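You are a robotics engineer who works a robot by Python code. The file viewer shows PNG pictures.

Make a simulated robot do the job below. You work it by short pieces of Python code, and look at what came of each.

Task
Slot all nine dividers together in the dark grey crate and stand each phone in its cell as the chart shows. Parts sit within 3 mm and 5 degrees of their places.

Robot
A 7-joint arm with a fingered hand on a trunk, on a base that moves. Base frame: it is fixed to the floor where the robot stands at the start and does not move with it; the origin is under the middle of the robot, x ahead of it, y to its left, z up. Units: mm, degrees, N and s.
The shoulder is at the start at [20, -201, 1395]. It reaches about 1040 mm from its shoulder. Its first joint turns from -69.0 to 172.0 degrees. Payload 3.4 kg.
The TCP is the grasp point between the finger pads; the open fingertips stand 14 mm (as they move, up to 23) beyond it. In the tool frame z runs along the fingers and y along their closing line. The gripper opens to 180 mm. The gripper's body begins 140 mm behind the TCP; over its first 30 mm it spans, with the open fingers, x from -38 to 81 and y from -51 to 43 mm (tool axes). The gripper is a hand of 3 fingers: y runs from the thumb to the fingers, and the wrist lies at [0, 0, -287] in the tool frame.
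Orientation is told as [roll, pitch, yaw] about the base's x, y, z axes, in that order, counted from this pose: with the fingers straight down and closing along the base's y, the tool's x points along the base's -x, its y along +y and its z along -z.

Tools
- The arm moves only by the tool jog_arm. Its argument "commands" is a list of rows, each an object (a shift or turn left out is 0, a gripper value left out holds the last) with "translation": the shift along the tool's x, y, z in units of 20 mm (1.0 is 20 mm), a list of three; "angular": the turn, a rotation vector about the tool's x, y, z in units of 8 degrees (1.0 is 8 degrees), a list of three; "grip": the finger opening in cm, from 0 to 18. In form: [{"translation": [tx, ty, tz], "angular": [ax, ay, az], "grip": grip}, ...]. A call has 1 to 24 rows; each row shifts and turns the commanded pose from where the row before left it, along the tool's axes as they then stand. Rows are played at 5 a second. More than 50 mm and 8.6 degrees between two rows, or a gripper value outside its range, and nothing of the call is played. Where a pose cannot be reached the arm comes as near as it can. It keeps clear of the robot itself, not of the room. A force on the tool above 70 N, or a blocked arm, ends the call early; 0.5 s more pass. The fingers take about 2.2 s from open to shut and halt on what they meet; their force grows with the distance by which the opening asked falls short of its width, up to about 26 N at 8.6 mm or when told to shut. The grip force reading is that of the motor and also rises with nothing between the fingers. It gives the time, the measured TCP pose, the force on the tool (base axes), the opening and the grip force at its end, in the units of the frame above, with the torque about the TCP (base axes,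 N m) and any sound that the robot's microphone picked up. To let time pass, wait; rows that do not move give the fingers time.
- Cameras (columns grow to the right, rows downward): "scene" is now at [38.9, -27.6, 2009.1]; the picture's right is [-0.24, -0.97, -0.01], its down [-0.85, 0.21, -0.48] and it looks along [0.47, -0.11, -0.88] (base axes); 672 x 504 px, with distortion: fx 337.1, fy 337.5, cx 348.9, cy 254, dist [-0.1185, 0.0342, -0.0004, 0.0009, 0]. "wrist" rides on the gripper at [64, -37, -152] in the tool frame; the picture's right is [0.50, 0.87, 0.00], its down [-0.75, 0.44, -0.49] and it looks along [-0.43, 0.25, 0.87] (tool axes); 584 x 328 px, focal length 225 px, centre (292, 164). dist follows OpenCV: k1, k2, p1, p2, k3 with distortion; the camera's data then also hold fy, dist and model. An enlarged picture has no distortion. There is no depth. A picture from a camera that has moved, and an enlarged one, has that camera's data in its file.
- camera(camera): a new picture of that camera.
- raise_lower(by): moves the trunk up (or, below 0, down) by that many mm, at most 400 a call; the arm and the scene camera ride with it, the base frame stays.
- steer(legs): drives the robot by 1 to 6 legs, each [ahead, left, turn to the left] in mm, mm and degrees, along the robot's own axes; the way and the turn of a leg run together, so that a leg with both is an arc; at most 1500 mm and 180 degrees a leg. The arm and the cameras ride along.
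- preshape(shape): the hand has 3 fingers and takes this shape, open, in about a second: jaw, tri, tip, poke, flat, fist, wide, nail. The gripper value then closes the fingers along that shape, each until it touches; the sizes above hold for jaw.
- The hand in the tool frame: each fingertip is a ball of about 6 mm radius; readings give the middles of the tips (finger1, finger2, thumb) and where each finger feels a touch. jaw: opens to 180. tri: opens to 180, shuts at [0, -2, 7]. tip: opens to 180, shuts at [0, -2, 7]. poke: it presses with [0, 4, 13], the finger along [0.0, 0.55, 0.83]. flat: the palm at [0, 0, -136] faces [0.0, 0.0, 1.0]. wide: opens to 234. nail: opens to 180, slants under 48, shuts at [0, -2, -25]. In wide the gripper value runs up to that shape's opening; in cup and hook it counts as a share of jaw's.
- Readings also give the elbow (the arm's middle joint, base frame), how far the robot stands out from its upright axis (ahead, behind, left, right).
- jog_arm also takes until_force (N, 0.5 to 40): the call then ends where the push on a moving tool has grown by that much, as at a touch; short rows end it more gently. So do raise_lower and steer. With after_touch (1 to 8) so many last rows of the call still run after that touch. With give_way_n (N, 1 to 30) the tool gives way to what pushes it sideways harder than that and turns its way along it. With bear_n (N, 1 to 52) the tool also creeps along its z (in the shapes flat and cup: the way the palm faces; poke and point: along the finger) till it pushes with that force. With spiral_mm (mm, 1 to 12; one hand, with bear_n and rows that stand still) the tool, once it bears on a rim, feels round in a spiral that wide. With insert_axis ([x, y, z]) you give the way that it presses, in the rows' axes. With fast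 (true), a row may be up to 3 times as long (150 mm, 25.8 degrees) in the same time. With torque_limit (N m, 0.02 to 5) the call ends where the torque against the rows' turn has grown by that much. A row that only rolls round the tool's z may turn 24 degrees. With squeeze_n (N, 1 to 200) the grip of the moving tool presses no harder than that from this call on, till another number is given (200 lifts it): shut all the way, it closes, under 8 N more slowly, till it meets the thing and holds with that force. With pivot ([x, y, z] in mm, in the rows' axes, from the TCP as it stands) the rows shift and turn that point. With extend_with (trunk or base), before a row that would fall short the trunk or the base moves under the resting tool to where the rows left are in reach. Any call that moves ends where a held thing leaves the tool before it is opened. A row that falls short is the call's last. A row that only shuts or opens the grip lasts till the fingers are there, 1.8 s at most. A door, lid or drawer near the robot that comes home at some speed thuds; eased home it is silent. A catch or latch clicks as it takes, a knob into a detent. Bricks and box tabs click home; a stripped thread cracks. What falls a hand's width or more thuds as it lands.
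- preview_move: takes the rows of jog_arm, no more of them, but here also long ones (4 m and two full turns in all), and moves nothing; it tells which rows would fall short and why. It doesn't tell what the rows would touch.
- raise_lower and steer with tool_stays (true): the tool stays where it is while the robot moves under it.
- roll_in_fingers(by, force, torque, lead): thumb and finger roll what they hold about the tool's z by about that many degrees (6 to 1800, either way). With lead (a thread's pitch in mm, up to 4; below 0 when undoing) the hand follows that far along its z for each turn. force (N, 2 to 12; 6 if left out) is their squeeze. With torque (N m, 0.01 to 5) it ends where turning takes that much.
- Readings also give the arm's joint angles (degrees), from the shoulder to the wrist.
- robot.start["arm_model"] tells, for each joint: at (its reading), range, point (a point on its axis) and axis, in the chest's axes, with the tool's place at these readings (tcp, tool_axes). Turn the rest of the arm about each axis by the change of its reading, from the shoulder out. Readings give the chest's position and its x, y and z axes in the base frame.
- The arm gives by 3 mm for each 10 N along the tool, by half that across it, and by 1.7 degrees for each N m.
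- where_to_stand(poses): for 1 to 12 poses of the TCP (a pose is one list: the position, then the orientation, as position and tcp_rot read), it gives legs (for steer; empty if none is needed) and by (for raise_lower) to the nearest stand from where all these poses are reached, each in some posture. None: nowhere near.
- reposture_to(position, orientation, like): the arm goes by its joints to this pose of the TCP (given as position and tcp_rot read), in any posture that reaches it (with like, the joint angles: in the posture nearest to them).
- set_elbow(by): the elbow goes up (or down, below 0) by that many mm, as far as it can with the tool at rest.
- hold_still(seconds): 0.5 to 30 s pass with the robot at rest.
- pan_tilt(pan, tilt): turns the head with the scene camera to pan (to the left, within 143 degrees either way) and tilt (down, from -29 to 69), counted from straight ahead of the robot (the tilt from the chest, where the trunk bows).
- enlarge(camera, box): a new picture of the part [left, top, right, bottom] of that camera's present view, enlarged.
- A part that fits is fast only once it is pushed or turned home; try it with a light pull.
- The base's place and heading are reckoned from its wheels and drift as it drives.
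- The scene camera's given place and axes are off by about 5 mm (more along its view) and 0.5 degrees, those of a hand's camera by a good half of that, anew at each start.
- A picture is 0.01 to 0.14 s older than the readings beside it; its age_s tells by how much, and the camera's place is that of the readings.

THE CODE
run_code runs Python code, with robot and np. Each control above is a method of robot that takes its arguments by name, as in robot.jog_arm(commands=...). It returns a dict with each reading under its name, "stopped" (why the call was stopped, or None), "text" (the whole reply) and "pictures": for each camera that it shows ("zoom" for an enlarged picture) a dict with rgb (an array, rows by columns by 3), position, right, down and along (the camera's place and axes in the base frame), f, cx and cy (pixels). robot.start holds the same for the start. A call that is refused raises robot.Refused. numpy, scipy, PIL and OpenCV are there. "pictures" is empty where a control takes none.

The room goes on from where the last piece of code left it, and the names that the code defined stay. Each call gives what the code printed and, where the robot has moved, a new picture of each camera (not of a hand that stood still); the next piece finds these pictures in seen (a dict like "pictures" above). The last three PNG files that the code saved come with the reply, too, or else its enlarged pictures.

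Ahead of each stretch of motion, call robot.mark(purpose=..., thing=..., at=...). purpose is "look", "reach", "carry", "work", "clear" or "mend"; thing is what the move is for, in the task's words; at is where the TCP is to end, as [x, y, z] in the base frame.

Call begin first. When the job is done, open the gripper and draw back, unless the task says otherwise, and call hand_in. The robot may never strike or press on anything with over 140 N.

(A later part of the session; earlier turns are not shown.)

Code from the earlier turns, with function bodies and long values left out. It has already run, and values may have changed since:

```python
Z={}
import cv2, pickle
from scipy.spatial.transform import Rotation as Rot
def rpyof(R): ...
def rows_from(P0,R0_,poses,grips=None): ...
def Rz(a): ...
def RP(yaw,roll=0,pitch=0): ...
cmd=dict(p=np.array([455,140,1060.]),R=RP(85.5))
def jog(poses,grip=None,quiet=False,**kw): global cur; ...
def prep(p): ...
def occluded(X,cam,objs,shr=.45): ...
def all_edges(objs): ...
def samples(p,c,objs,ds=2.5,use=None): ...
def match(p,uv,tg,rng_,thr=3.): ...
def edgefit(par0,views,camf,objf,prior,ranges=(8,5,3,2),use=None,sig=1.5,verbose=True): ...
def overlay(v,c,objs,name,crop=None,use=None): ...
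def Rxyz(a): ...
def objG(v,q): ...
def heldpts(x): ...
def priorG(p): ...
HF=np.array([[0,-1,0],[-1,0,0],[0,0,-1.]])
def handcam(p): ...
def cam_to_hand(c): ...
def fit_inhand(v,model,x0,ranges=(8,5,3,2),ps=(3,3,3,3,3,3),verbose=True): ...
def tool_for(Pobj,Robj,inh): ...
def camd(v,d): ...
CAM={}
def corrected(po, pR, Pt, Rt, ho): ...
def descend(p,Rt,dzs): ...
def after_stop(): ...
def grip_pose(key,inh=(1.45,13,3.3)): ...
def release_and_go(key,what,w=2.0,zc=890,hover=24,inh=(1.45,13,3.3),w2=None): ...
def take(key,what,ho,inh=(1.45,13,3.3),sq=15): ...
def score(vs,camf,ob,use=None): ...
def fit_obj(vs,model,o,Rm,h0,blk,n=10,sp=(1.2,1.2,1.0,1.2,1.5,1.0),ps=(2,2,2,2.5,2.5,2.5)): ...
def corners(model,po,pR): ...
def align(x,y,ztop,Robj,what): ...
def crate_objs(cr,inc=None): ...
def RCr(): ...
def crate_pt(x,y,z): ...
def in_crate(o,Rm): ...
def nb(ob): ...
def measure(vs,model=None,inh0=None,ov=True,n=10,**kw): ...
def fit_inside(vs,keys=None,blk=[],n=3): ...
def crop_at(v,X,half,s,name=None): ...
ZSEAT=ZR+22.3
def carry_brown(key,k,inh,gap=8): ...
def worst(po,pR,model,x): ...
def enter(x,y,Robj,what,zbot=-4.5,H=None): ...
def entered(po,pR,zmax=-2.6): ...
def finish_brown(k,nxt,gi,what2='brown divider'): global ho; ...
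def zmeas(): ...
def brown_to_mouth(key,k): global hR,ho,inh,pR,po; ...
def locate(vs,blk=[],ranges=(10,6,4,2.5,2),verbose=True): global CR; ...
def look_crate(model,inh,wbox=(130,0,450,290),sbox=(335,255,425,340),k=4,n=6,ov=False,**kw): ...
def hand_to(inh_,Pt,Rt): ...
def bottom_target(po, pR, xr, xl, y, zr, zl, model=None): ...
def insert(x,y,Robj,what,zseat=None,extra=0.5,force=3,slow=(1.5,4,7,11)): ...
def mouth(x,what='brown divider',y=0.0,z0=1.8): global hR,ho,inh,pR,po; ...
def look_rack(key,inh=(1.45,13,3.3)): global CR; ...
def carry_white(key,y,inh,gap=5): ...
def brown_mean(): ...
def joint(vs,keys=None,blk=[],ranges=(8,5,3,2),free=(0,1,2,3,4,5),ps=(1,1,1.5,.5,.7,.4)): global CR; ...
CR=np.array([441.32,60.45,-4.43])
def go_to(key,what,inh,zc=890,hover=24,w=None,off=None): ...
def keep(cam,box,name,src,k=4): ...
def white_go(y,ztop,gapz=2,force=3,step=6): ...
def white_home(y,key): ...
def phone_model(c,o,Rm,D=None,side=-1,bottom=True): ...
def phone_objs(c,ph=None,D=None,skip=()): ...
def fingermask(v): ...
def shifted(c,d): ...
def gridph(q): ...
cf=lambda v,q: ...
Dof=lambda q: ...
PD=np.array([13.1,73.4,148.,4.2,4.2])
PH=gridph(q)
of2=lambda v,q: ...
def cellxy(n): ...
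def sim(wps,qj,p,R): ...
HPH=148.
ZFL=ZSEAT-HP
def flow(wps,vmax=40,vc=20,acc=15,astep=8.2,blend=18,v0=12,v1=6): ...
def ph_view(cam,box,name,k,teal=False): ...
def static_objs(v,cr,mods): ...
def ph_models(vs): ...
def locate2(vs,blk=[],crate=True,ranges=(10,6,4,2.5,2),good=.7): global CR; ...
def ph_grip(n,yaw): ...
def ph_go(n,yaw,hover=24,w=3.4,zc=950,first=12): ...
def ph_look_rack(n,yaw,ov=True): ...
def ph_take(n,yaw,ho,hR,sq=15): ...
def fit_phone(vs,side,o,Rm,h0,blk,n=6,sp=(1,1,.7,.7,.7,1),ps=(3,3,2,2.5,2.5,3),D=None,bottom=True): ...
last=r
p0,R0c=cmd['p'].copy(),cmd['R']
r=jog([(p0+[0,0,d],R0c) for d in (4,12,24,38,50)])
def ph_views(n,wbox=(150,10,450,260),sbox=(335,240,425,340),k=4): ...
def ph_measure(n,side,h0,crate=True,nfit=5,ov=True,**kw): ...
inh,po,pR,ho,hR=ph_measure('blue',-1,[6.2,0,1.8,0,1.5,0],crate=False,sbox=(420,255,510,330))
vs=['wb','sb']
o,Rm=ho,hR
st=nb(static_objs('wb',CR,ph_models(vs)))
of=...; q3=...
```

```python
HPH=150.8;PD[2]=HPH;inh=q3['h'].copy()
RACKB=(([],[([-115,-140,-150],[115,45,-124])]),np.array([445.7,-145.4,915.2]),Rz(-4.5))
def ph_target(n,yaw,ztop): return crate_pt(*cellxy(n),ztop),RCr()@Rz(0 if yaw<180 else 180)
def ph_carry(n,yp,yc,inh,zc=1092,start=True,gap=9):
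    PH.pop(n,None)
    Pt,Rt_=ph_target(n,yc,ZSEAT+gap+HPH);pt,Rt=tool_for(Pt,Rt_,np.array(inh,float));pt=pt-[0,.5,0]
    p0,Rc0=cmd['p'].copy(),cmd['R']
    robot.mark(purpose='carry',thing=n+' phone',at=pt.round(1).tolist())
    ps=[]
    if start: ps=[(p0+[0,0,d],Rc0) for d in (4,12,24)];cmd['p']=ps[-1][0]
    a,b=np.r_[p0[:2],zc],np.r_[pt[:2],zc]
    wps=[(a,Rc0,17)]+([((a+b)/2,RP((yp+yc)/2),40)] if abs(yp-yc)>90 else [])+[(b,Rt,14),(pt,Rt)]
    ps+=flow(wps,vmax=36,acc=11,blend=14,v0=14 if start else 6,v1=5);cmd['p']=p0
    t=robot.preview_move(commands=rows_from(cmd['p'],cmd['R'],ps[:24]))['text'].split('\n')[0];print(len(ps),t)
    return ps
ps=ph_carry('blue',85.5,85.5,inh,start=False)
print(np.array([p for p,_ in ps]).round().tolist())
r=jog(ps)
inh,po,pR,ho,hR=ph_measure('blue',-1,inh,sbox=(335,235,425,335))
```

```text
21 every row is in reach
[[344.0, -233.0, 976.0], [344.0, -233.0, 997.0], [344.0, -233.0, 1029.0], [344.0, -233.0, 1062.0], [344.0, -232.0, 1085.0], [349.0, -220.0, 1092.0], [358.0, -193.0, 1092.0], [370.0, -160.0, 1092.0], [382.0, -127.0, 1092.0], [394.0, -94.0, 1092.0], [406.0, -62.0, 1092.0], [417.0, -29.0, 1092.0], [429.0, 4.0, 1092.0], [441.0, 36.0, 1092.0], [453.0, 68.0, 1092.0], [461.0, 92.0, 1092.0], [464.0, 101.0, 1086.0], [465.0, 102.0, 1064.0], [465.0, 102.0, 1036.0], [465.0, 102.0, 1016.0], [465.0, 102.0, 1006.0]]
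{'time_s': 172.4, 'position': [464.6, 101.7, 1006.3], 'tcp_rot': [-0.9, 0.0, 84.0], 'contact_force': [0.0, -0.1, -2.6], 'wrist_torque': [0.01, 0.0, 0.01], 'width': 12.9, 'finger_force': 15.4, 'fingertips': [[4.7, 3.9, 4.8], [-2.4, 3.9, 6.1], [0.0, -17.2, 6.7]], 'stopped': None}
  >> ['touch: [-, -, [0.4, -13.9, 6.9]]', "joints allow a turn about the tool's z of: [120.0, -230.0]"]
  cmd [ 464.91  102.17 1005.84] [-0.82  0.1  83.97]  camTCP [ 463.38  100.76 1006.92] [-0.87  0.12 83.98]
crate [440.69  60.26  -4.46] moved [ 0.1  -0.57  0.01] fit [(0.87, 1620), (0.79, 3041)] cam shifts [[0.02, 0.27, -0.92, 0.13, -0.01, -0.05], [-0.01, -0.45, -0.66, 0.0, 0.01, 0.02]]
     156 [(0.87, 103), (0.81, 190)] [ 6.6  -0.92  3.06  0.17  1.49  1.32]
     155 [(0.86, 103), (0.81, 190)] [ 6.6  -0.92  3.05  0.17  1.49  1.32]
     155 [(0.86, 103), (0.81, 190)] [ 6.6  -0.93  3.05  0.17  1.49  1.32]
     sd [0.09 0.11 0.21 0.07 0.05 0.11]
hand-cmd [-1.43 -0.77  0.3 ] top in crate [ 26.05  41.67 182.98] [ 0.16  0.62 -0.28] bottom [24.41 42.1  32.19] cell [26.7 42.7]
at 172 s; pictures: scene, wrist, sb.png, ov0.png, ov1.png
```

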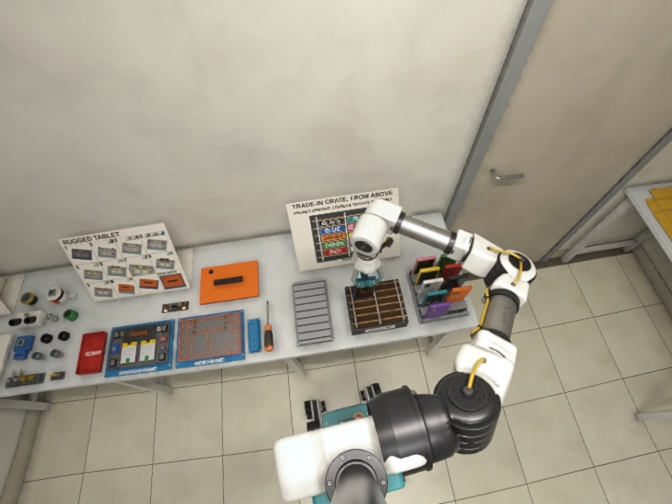

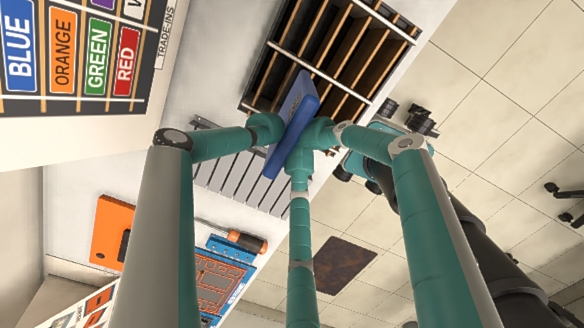

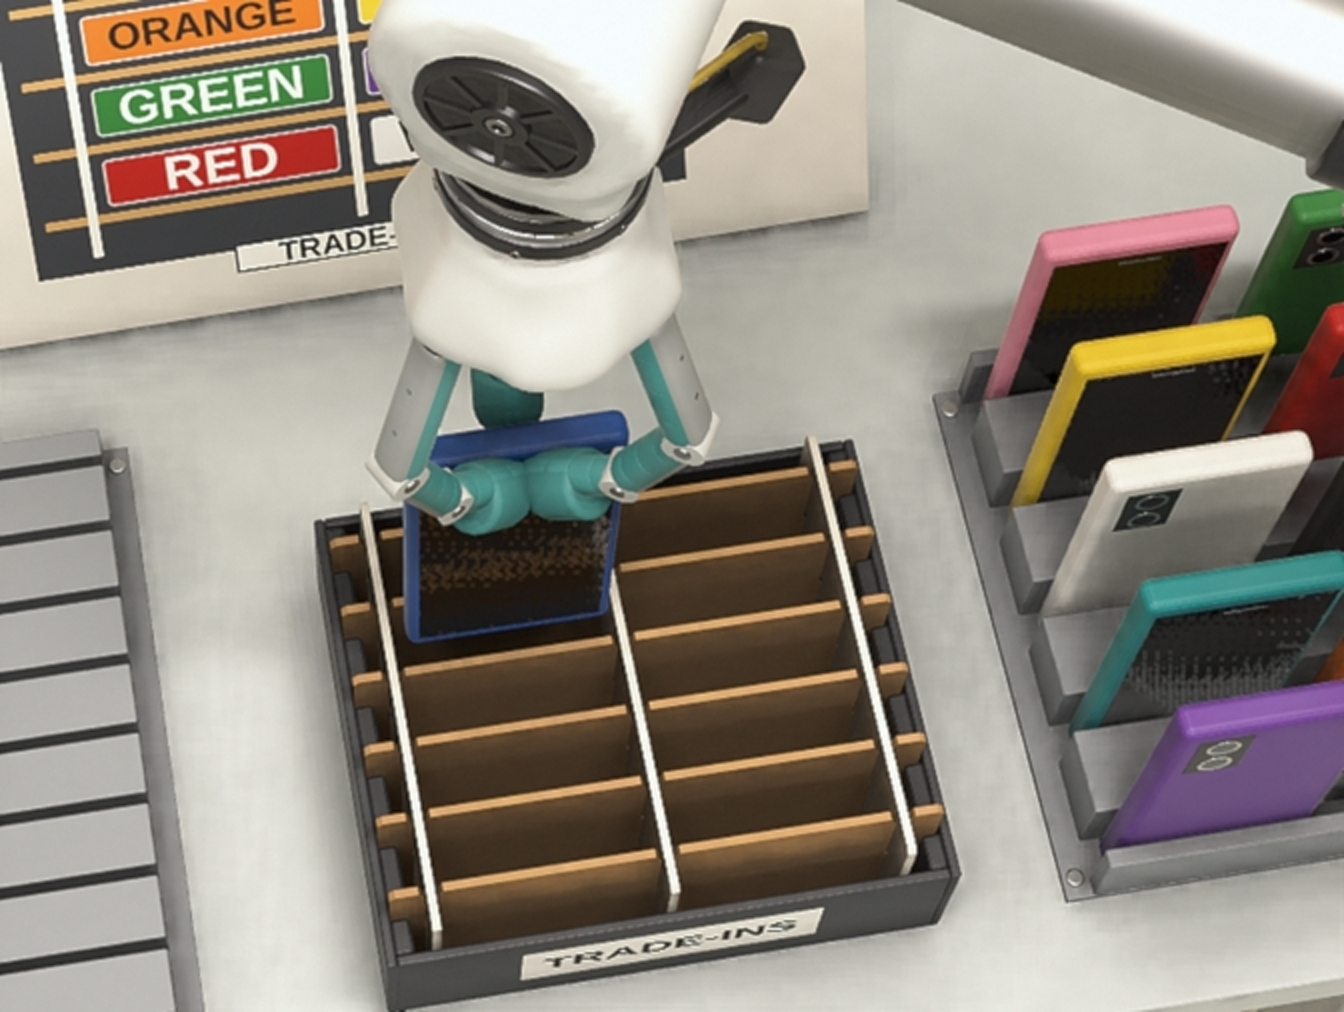

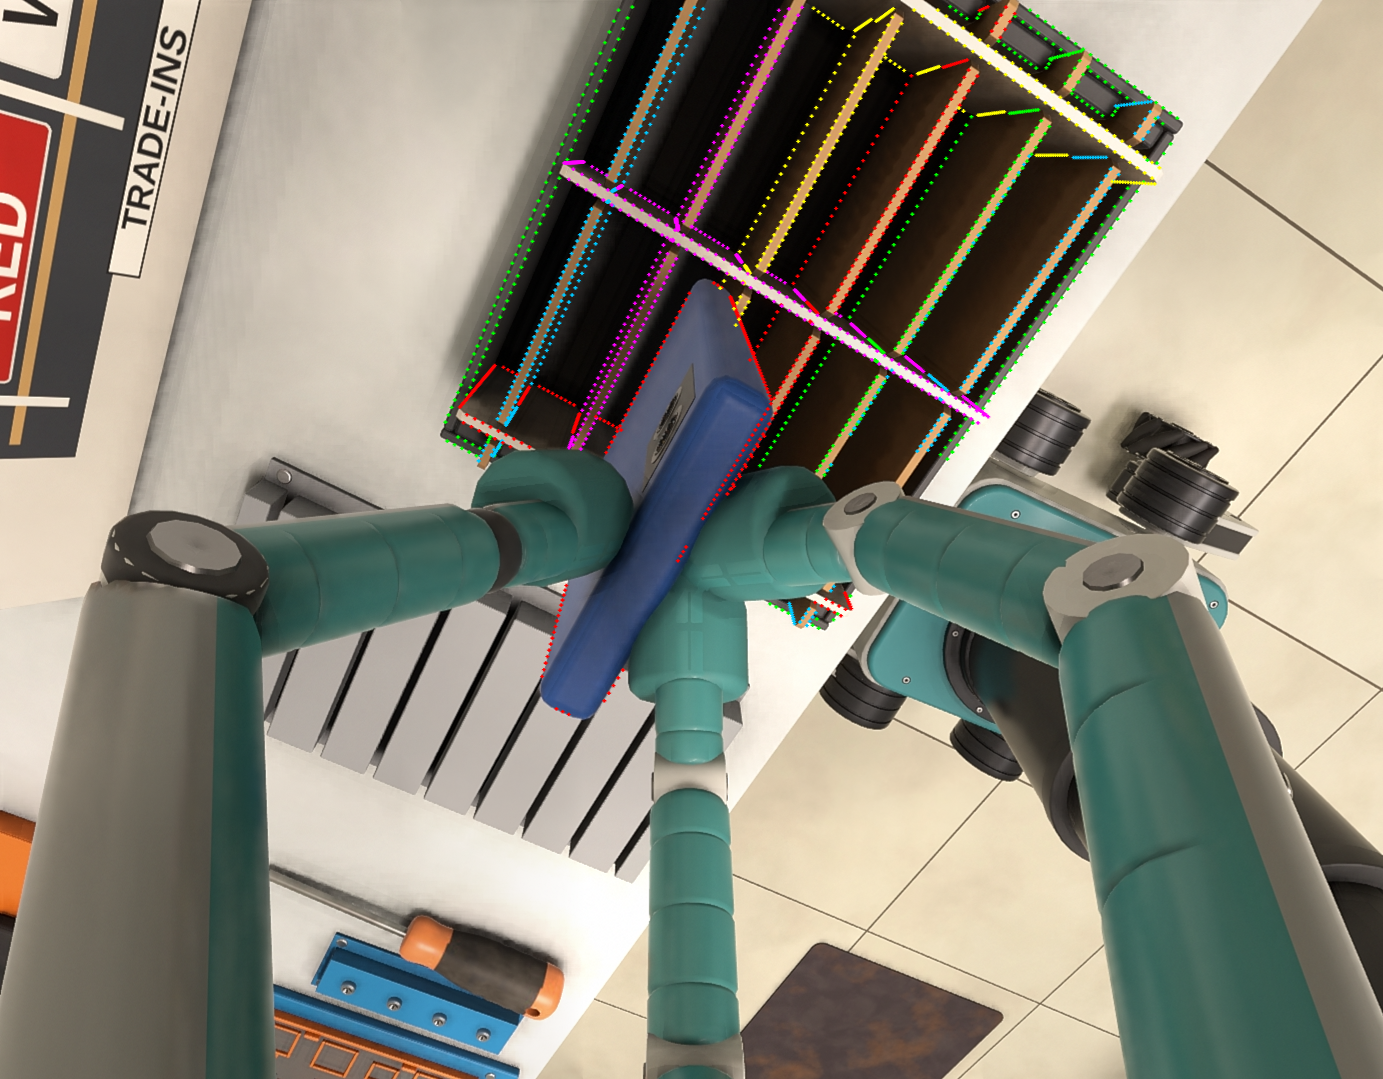

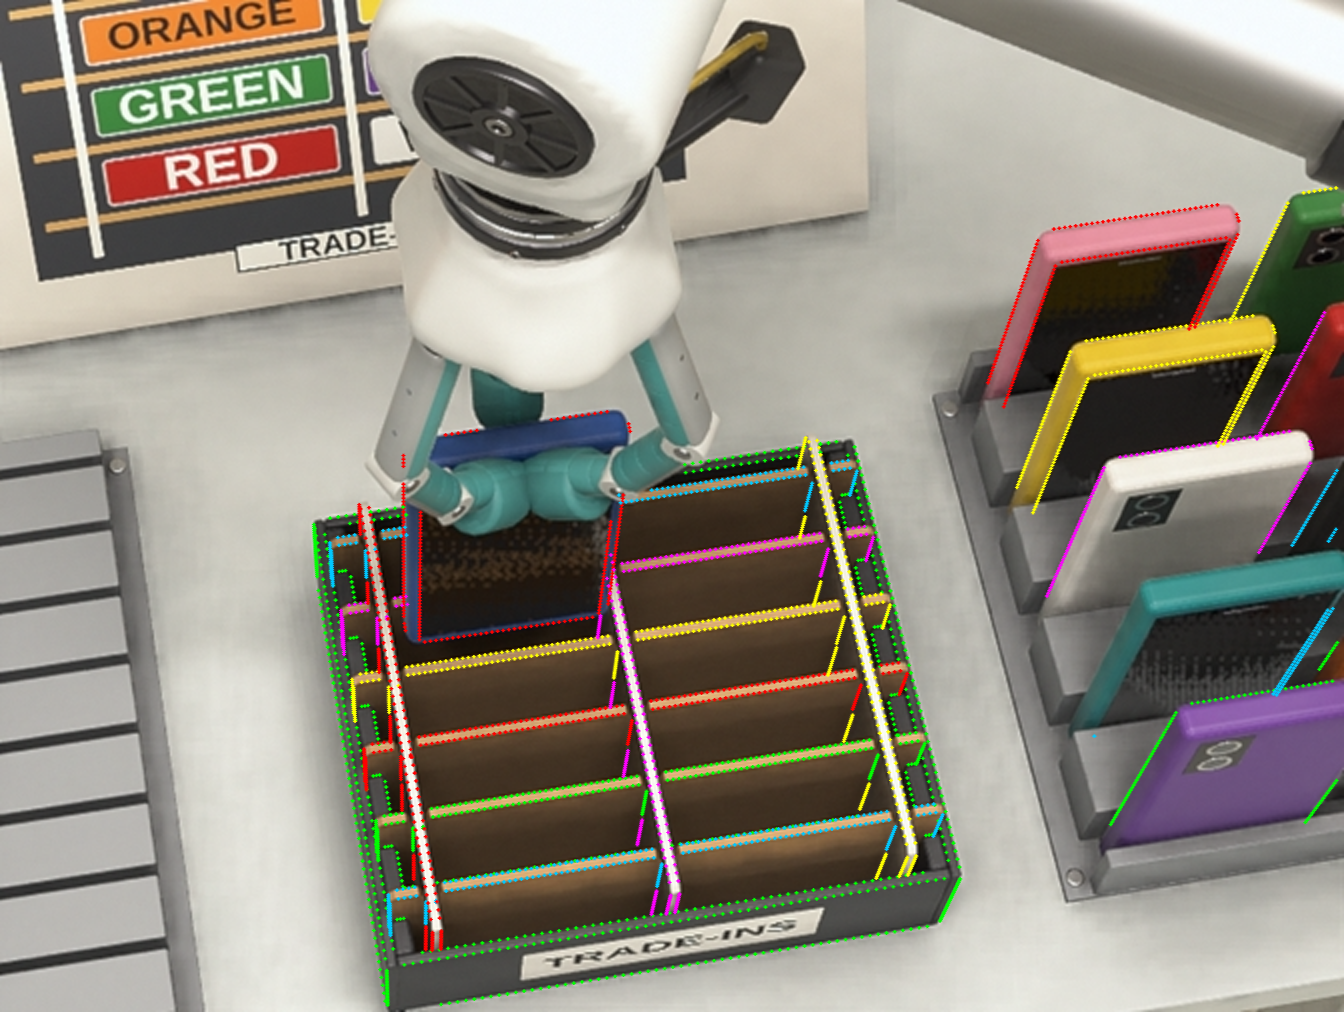

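```python
def ph_lower(n,yaw,above=9,dx=0):
    Pt,Rt_=ph_target(n,yaw,po[2]);Pt=Pt+RCr()@[dx,0,0]
    p1,R1=corrected(po,pR,Pt,Rt_,ho);D=po[2]-(ZFL+HPH+above);print('shift',p1-cmd['p'],rpyof(R1),D)
    robot.mark(purpose='carry',thing=n+' phone',at=(p1-[0,0,D+above]).round(1).tolist())
    return jog(descend(p1,R1,np.array([.015,.06,.16,.31,.48,.65,.81,.93,1.])*D))
r=ph_lower('blue',85.5)
inh,po,pR,ho,hR=ph_measure('blue',-1,inh,sbox=(335,245,425,335),nfit=3)
```

```text
shift [ 0.75  0.93 -0.07] [-1.45  0.25 84.25] 79.90002793302972
{'time_s': 174.8, 'position': [466.7, 100.9, 925.2], 'tcp_rot': [-1.3, 0.1, 83.8], 'contact_force': [0.3, -0.1, -1.4], 'wrist_torque': [0.02, 0.02, -0.02], 'width': 12.5, 'finger_force': 15.2, 'fingertips': [[4.7, 3.9, 4.8], [-2.4, 3.9, 6.1], [-0.4, -16.3, 7.2]], 'stopped': None}
  >> ['touch: [-, -, [-0.3, -12.8, 7.0]]', "joints allow a turn about the tool's z of: [120.0, -230.0]"]
  cmd [465.66 103.1  925.86] [-1.45  0.25 84.25]  camTCP [465.77 100.4  924.57] [-1.27  0.22 83.94]
crate [440.71  60.2   -4.47] moved [ 0.03 -0.06 -0.  ] fit [(0.84, 1449), (0.75, 2875)] cam shifts [[-0.26, 0.74, 0.71, 0.2, -0.02, -0.01], [-0.05, -0.45, -0.54, 0.01, 0.01, 0.02]]
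     93 [(0.87, 96), (0.66, 107)] [ 6.42 -0.87  2.71  0.01  1.72  1.74]
     93 [(0.87, 96), (0.66, 107)] [ 6.42 -0.85  2.71 -0.01  1.73  1.73]
     88 [(0.85, 95), (0.63, 110)] [ 6.28 -0.79  2.85 -0.16  1.43  1.65]
     sd [0.09 0.13 0.26 0.1  0.06 0.11]
hand-cmd [-0.09 -1.41 -0.37] top in crate [ 27.89  42.24 102.03] [-0.05  0.45  0.13] bottom [ 26.69  42.11 -48.76] cell [26.7 42.7]
at 175 s; pictures: scene, wrist, sb.png, ov0.png, ov1.png
```

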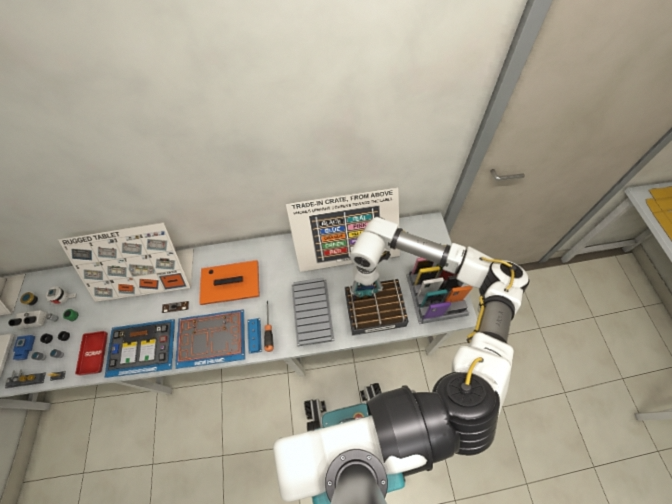

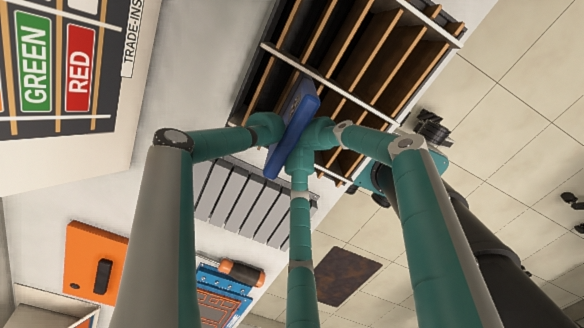

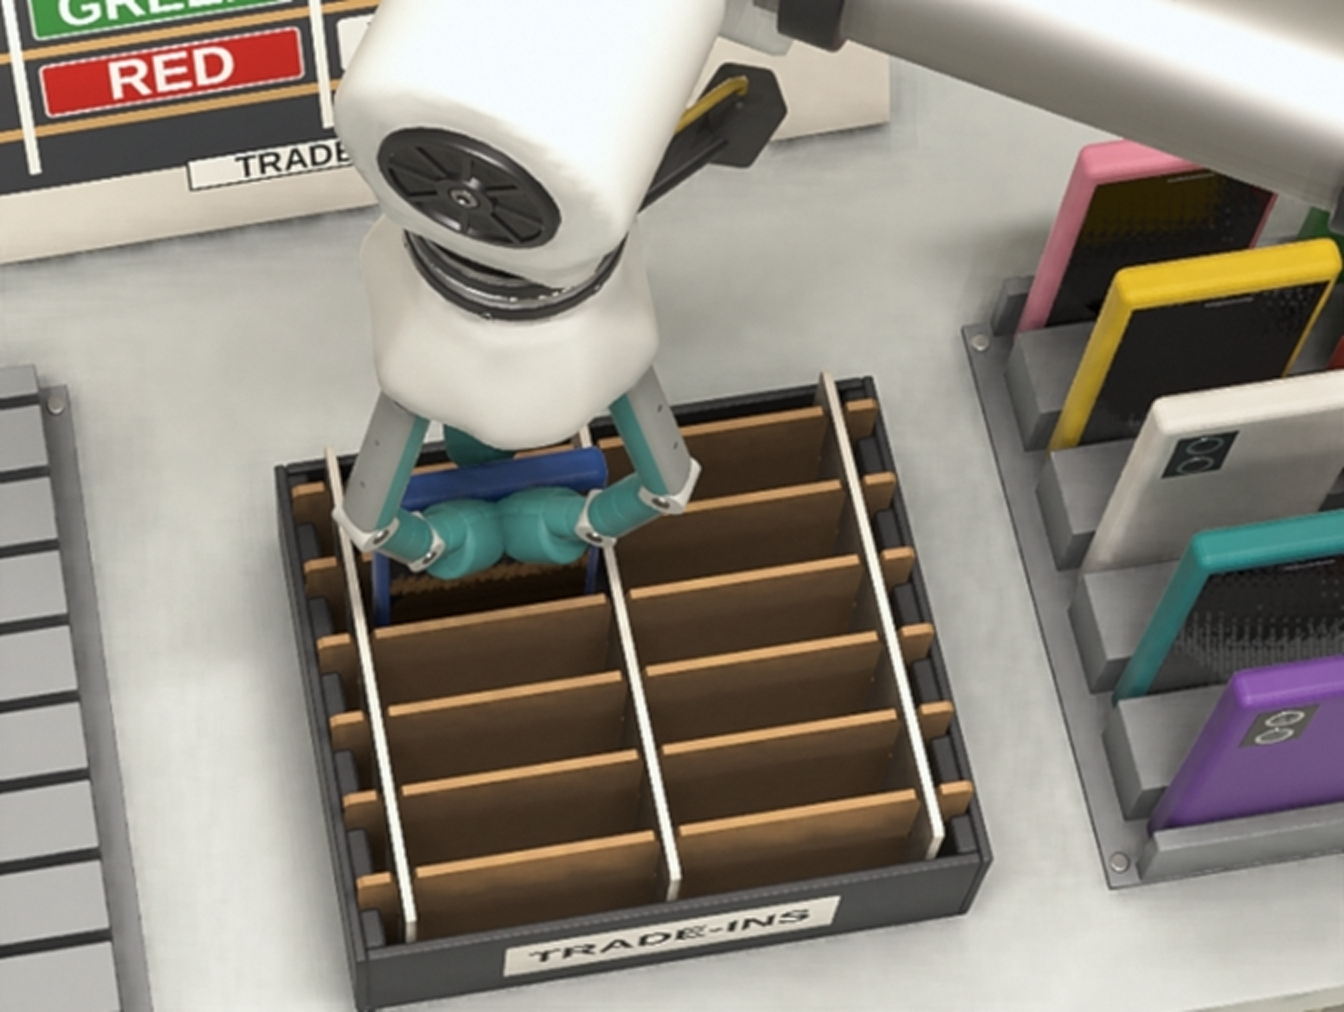

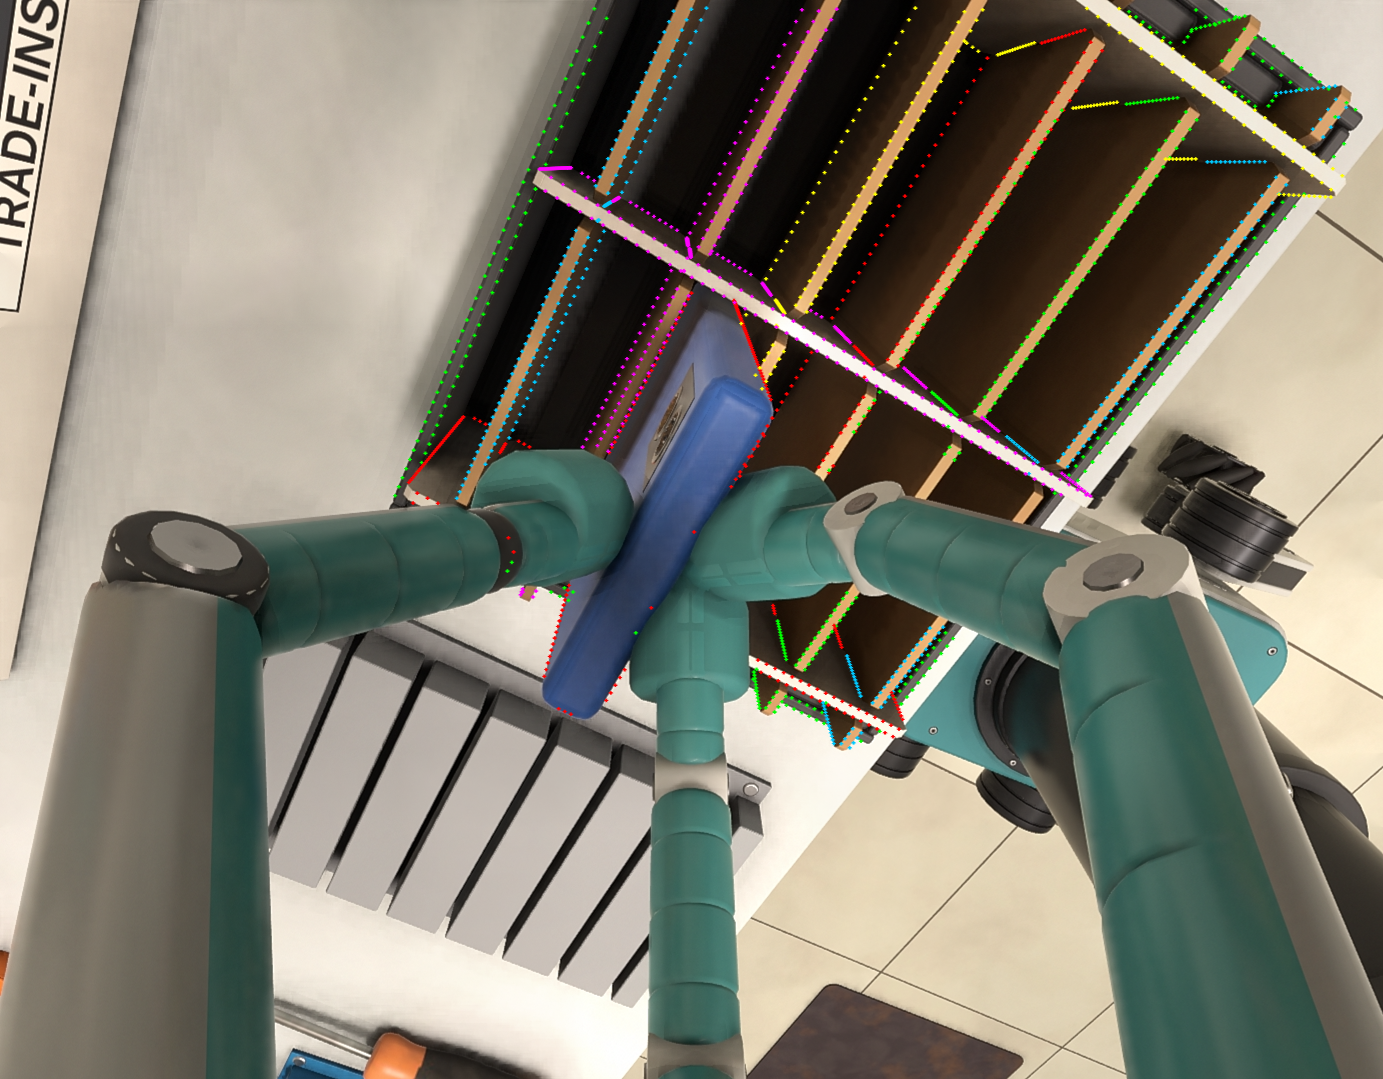

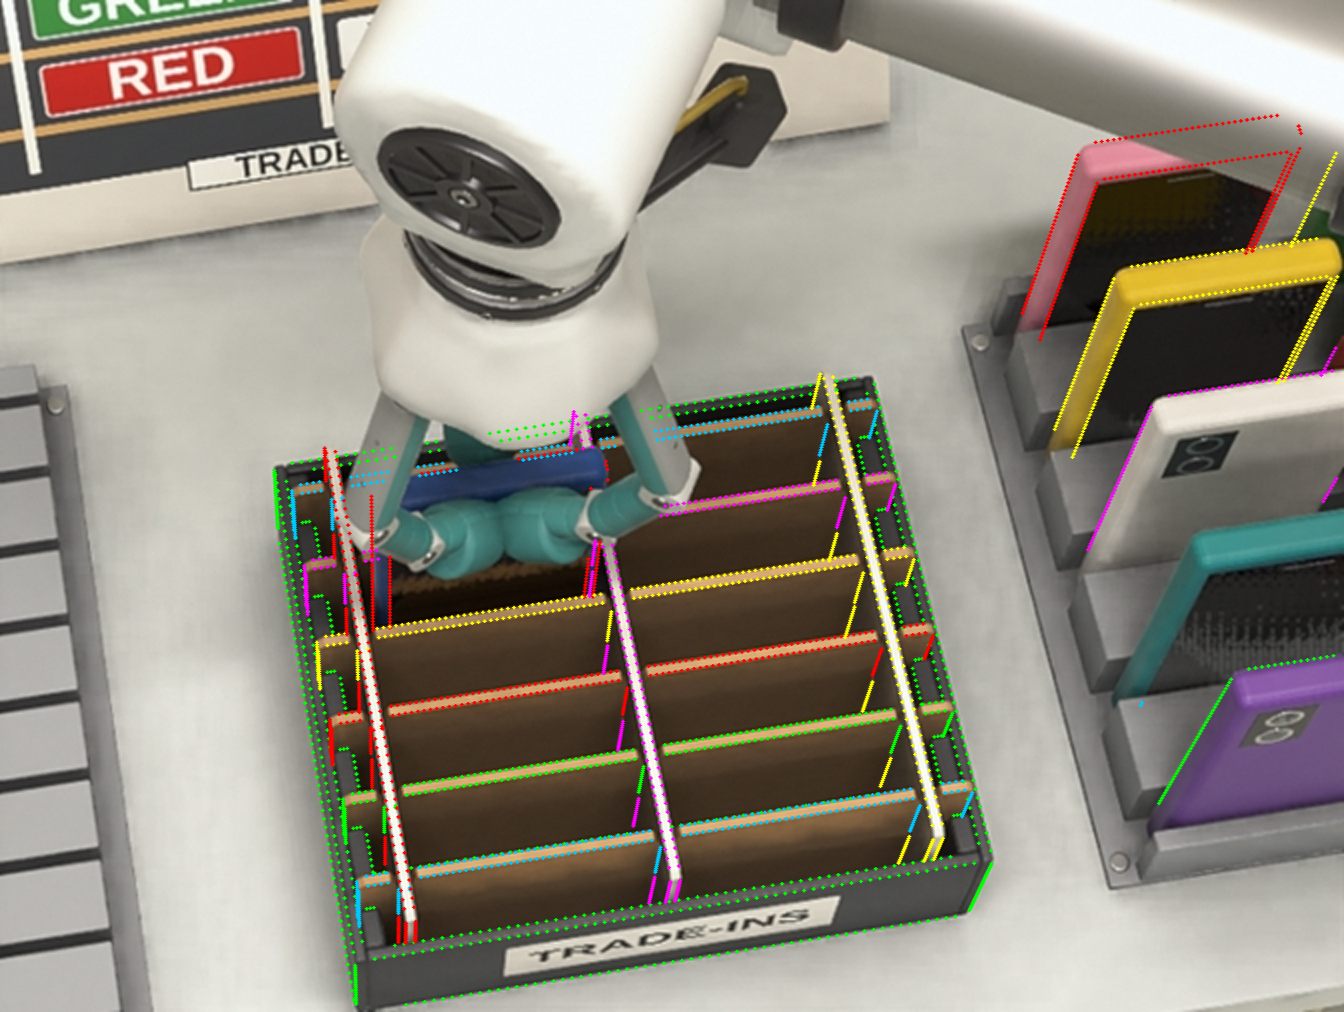

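```python
def ph_set(n,yaw,extra=4,dx=0,force=2.5):
    # centre the foot, take out half of the tilt
    foot=po+pR@[0,0,-HPH];Pt,Rt_=ph_target(n,yaw,foot[2]);Pt=Pt+RCr()@[dx,0,0]
    dR=Rot.from_rotvec(.6*Rot.from_matrix(Rt_@pR.T).as_rotvec()).as_matrix()
    p1=cmd['p']+(Pt+dR@(ho-foot))-ho;R1=dR@cmd['R'];D=foot[2]-ZFL;z0=zmeas();print('shift',p1-cmd['p'],rpyof(R1),D)
    robot.mark(purpose='carry',thing=n+' phone',at=(p1-[0,0,D]).round(1).tolist())
    dz=[1.5]+list(np.arange(4,D+extra+.1,1.8))
    r=jog(descend(p1,R1,dz),until_force=force)
    if r['stopped']:after_stop()
    print('went',z0-zmeas(),'expected',D);return r
r=ph_set('blue',85.5,extra=6)
print(r['text'])
```

```text
shift [-0.65  0.57 -0.03] [-1.72  0.21 84.17] 7.9566552189938875
{'time_s': 176.8, 'position': [465.5, 103.0, 915.3], 'tcp_rot': [-1.7, 0.2, 83.9], 'contact_force': [0.1, -0.5, -0.7], 'wrist_torque': [-0.02, 0.0, -0.01], 'width': 12.5, 'finger_force': 14.8, 'fingertips': [[4.7, 3.9, 4.8], [-2.4, 3.9, 6.1], [-0.4, -16.3, 7.2]], 'stopped': "stopped in row 7: the force on the tool changed by as much as was asked; the commanded pose now lies on the row's line, as far along as the tool got"}
  >> ['touch: [-, -, [0.1, -12.7, 6.8]]', "joints allow a turn about the tool's z of: [120.0, -230.0]", "stopped in row 7: the force on the tool changed by as much as was asked; the commanded pose now lies on the row's line, as far along as the tool got"]
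  cmd [465.01 103.67 912.84] [-1.72  0.21 84.17]  camTCP [463.72 104.19 916.88] [-1.73  0.06 83.95]
went 8.794424746294794 expected 7.9566552189938875
time_s: 176.8
position: [465.5, 103.0, 915.3]
tcp_rot: [-1.7, 0.2, 83.9]
contact_force: [0.1, -0.5, -0.7]
wrist_torque: [-0.02, 0.0, -0.01]
width: 12.5
finger_force: 14.8
shape: jaw
fingertips: [[4.7, 3.9, 4.8], [-2.4, 3.9, 6.1], [-0.4, -16.3, 7.2]]
touch: [-, -, [0.1, -12.7, 6.8]]
joint angles: [55.6, 45.8, -72.0, 101.1, -116.2, 86.2, 58.5]
elbow: [267.0, -194.1, 1241.5]
joints allow a turn about the tool's z of: [120.0, -230.0]
trunk travel left (down, up): [-501.0, 41.0]
robot x, y, heading: [2.4, 258.3, 0.1]
stands out: [557.0, 280.0, 271.0, 542.0]
chest position: [3.8, 254.1, 1395.9]
chest axes: [[1.0, 0.0036, -0.0038], [-0.0036, 1.0, 0.0044], [0.0038, -0.0044, 1.0]]
head pan, tilt: [-13.6, 61.3]
stopped in row 7: the force on the tool changed by as much as was asked; the commanded pose now lies on the row's line, as far along as the tool got
at 177 s; pictures: scene, wrist
```

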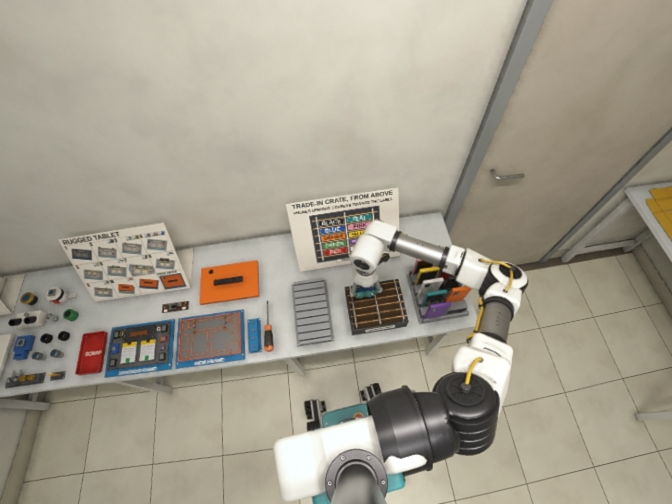

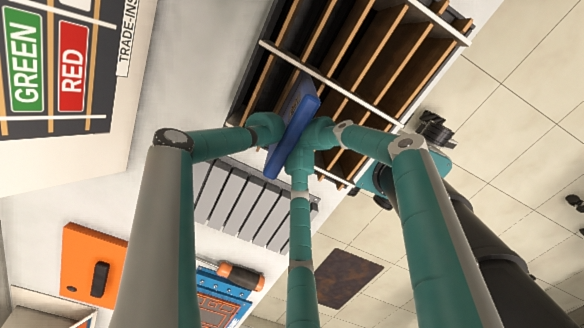

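```python
def ph_release(n,w=2.4,shift=0):
    p=cmd['p']+(cmd['R']@HF)@[shift,0,0]
    robot.mark(purpose='clear',thing=n+' phone',at=p.round(1).tolist())
    return jog([(p,cmd['R'])]*(2 if shift else 1),grip=w)
print(cmd['R']@HF)
r=ph_release('blue',2.4,2.0)
inh2,po,pR,ho,hR=ph_measure('blue',-1,inh-[2,0,0,0,0,0],sbox=(335,245,425,335),nfit=3)
```

```text
[[ 0.99  0.1  -0.03]
 [-0.1   0.99  0.01]
 [ 0.03 -0.    1.  ]]
{'time_s': 177.8, 'position': [467.2, 103.5, 916.7], 'tcp_rot': [-1.7, 0.2, 83.9], 'contact_force': [-0.5, -0.5, 0.1], 'wrist_torque': [0.0, -0.02, 0.0], 'width': 22.9, 'finger_force': 0.1, 'fingertips': [[10.3, 5.7, 6.2], [-6.6, 6.9, 7.3], [-0.2, -21.5, 7.0]], 'stopped': None}
  >> ["joints allow a turn about the tool's z of: [120.0, -230.0]"]
  cmd [467.   103.47 916.15] [-1.72  0.21 84.17]  camTCP [467.1  102.41 917.59] [-1.61  0.03 83.96]
crate [440.72  60.2   -4.47] moved [ 0.01 -0.01 -0.  ] fit [(0.85, 1406), (0.73, 2901)] cam shifts [[-0.83, 0.81, -0.22, 0.04, -0.06, -0.03], [0.07, -0.45, -0.66, 0.0, 0.01, 0.01]]
     98 [(0.88, 113), (0.7, 81)] [ 6.98 -1.42  2.46  0.44  2.68  1.85]
     97 [(0.88, 113), (0.7, 81)] [ 6.98 -1.41  2.47  0.44  2.68  1.85]
     96 [(0.88, 113), (0.68, 80)] [ 6.98 -1.42  2.47  0.44  2.68  1.85]
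     sd [0.08 0.12 0.24 0.1  0.07 0.12]
hand-cmd [-0.54 -0.12  1.24] top in crate [29.17 43.42 93.74] [0.41 1.02 0.25] bottom [ 26.48  44.49 -57.04] cell [26.7 42.7]
at 178 s; pictures: scene, wrist, sb.png, ov0.png, ov1.png
```

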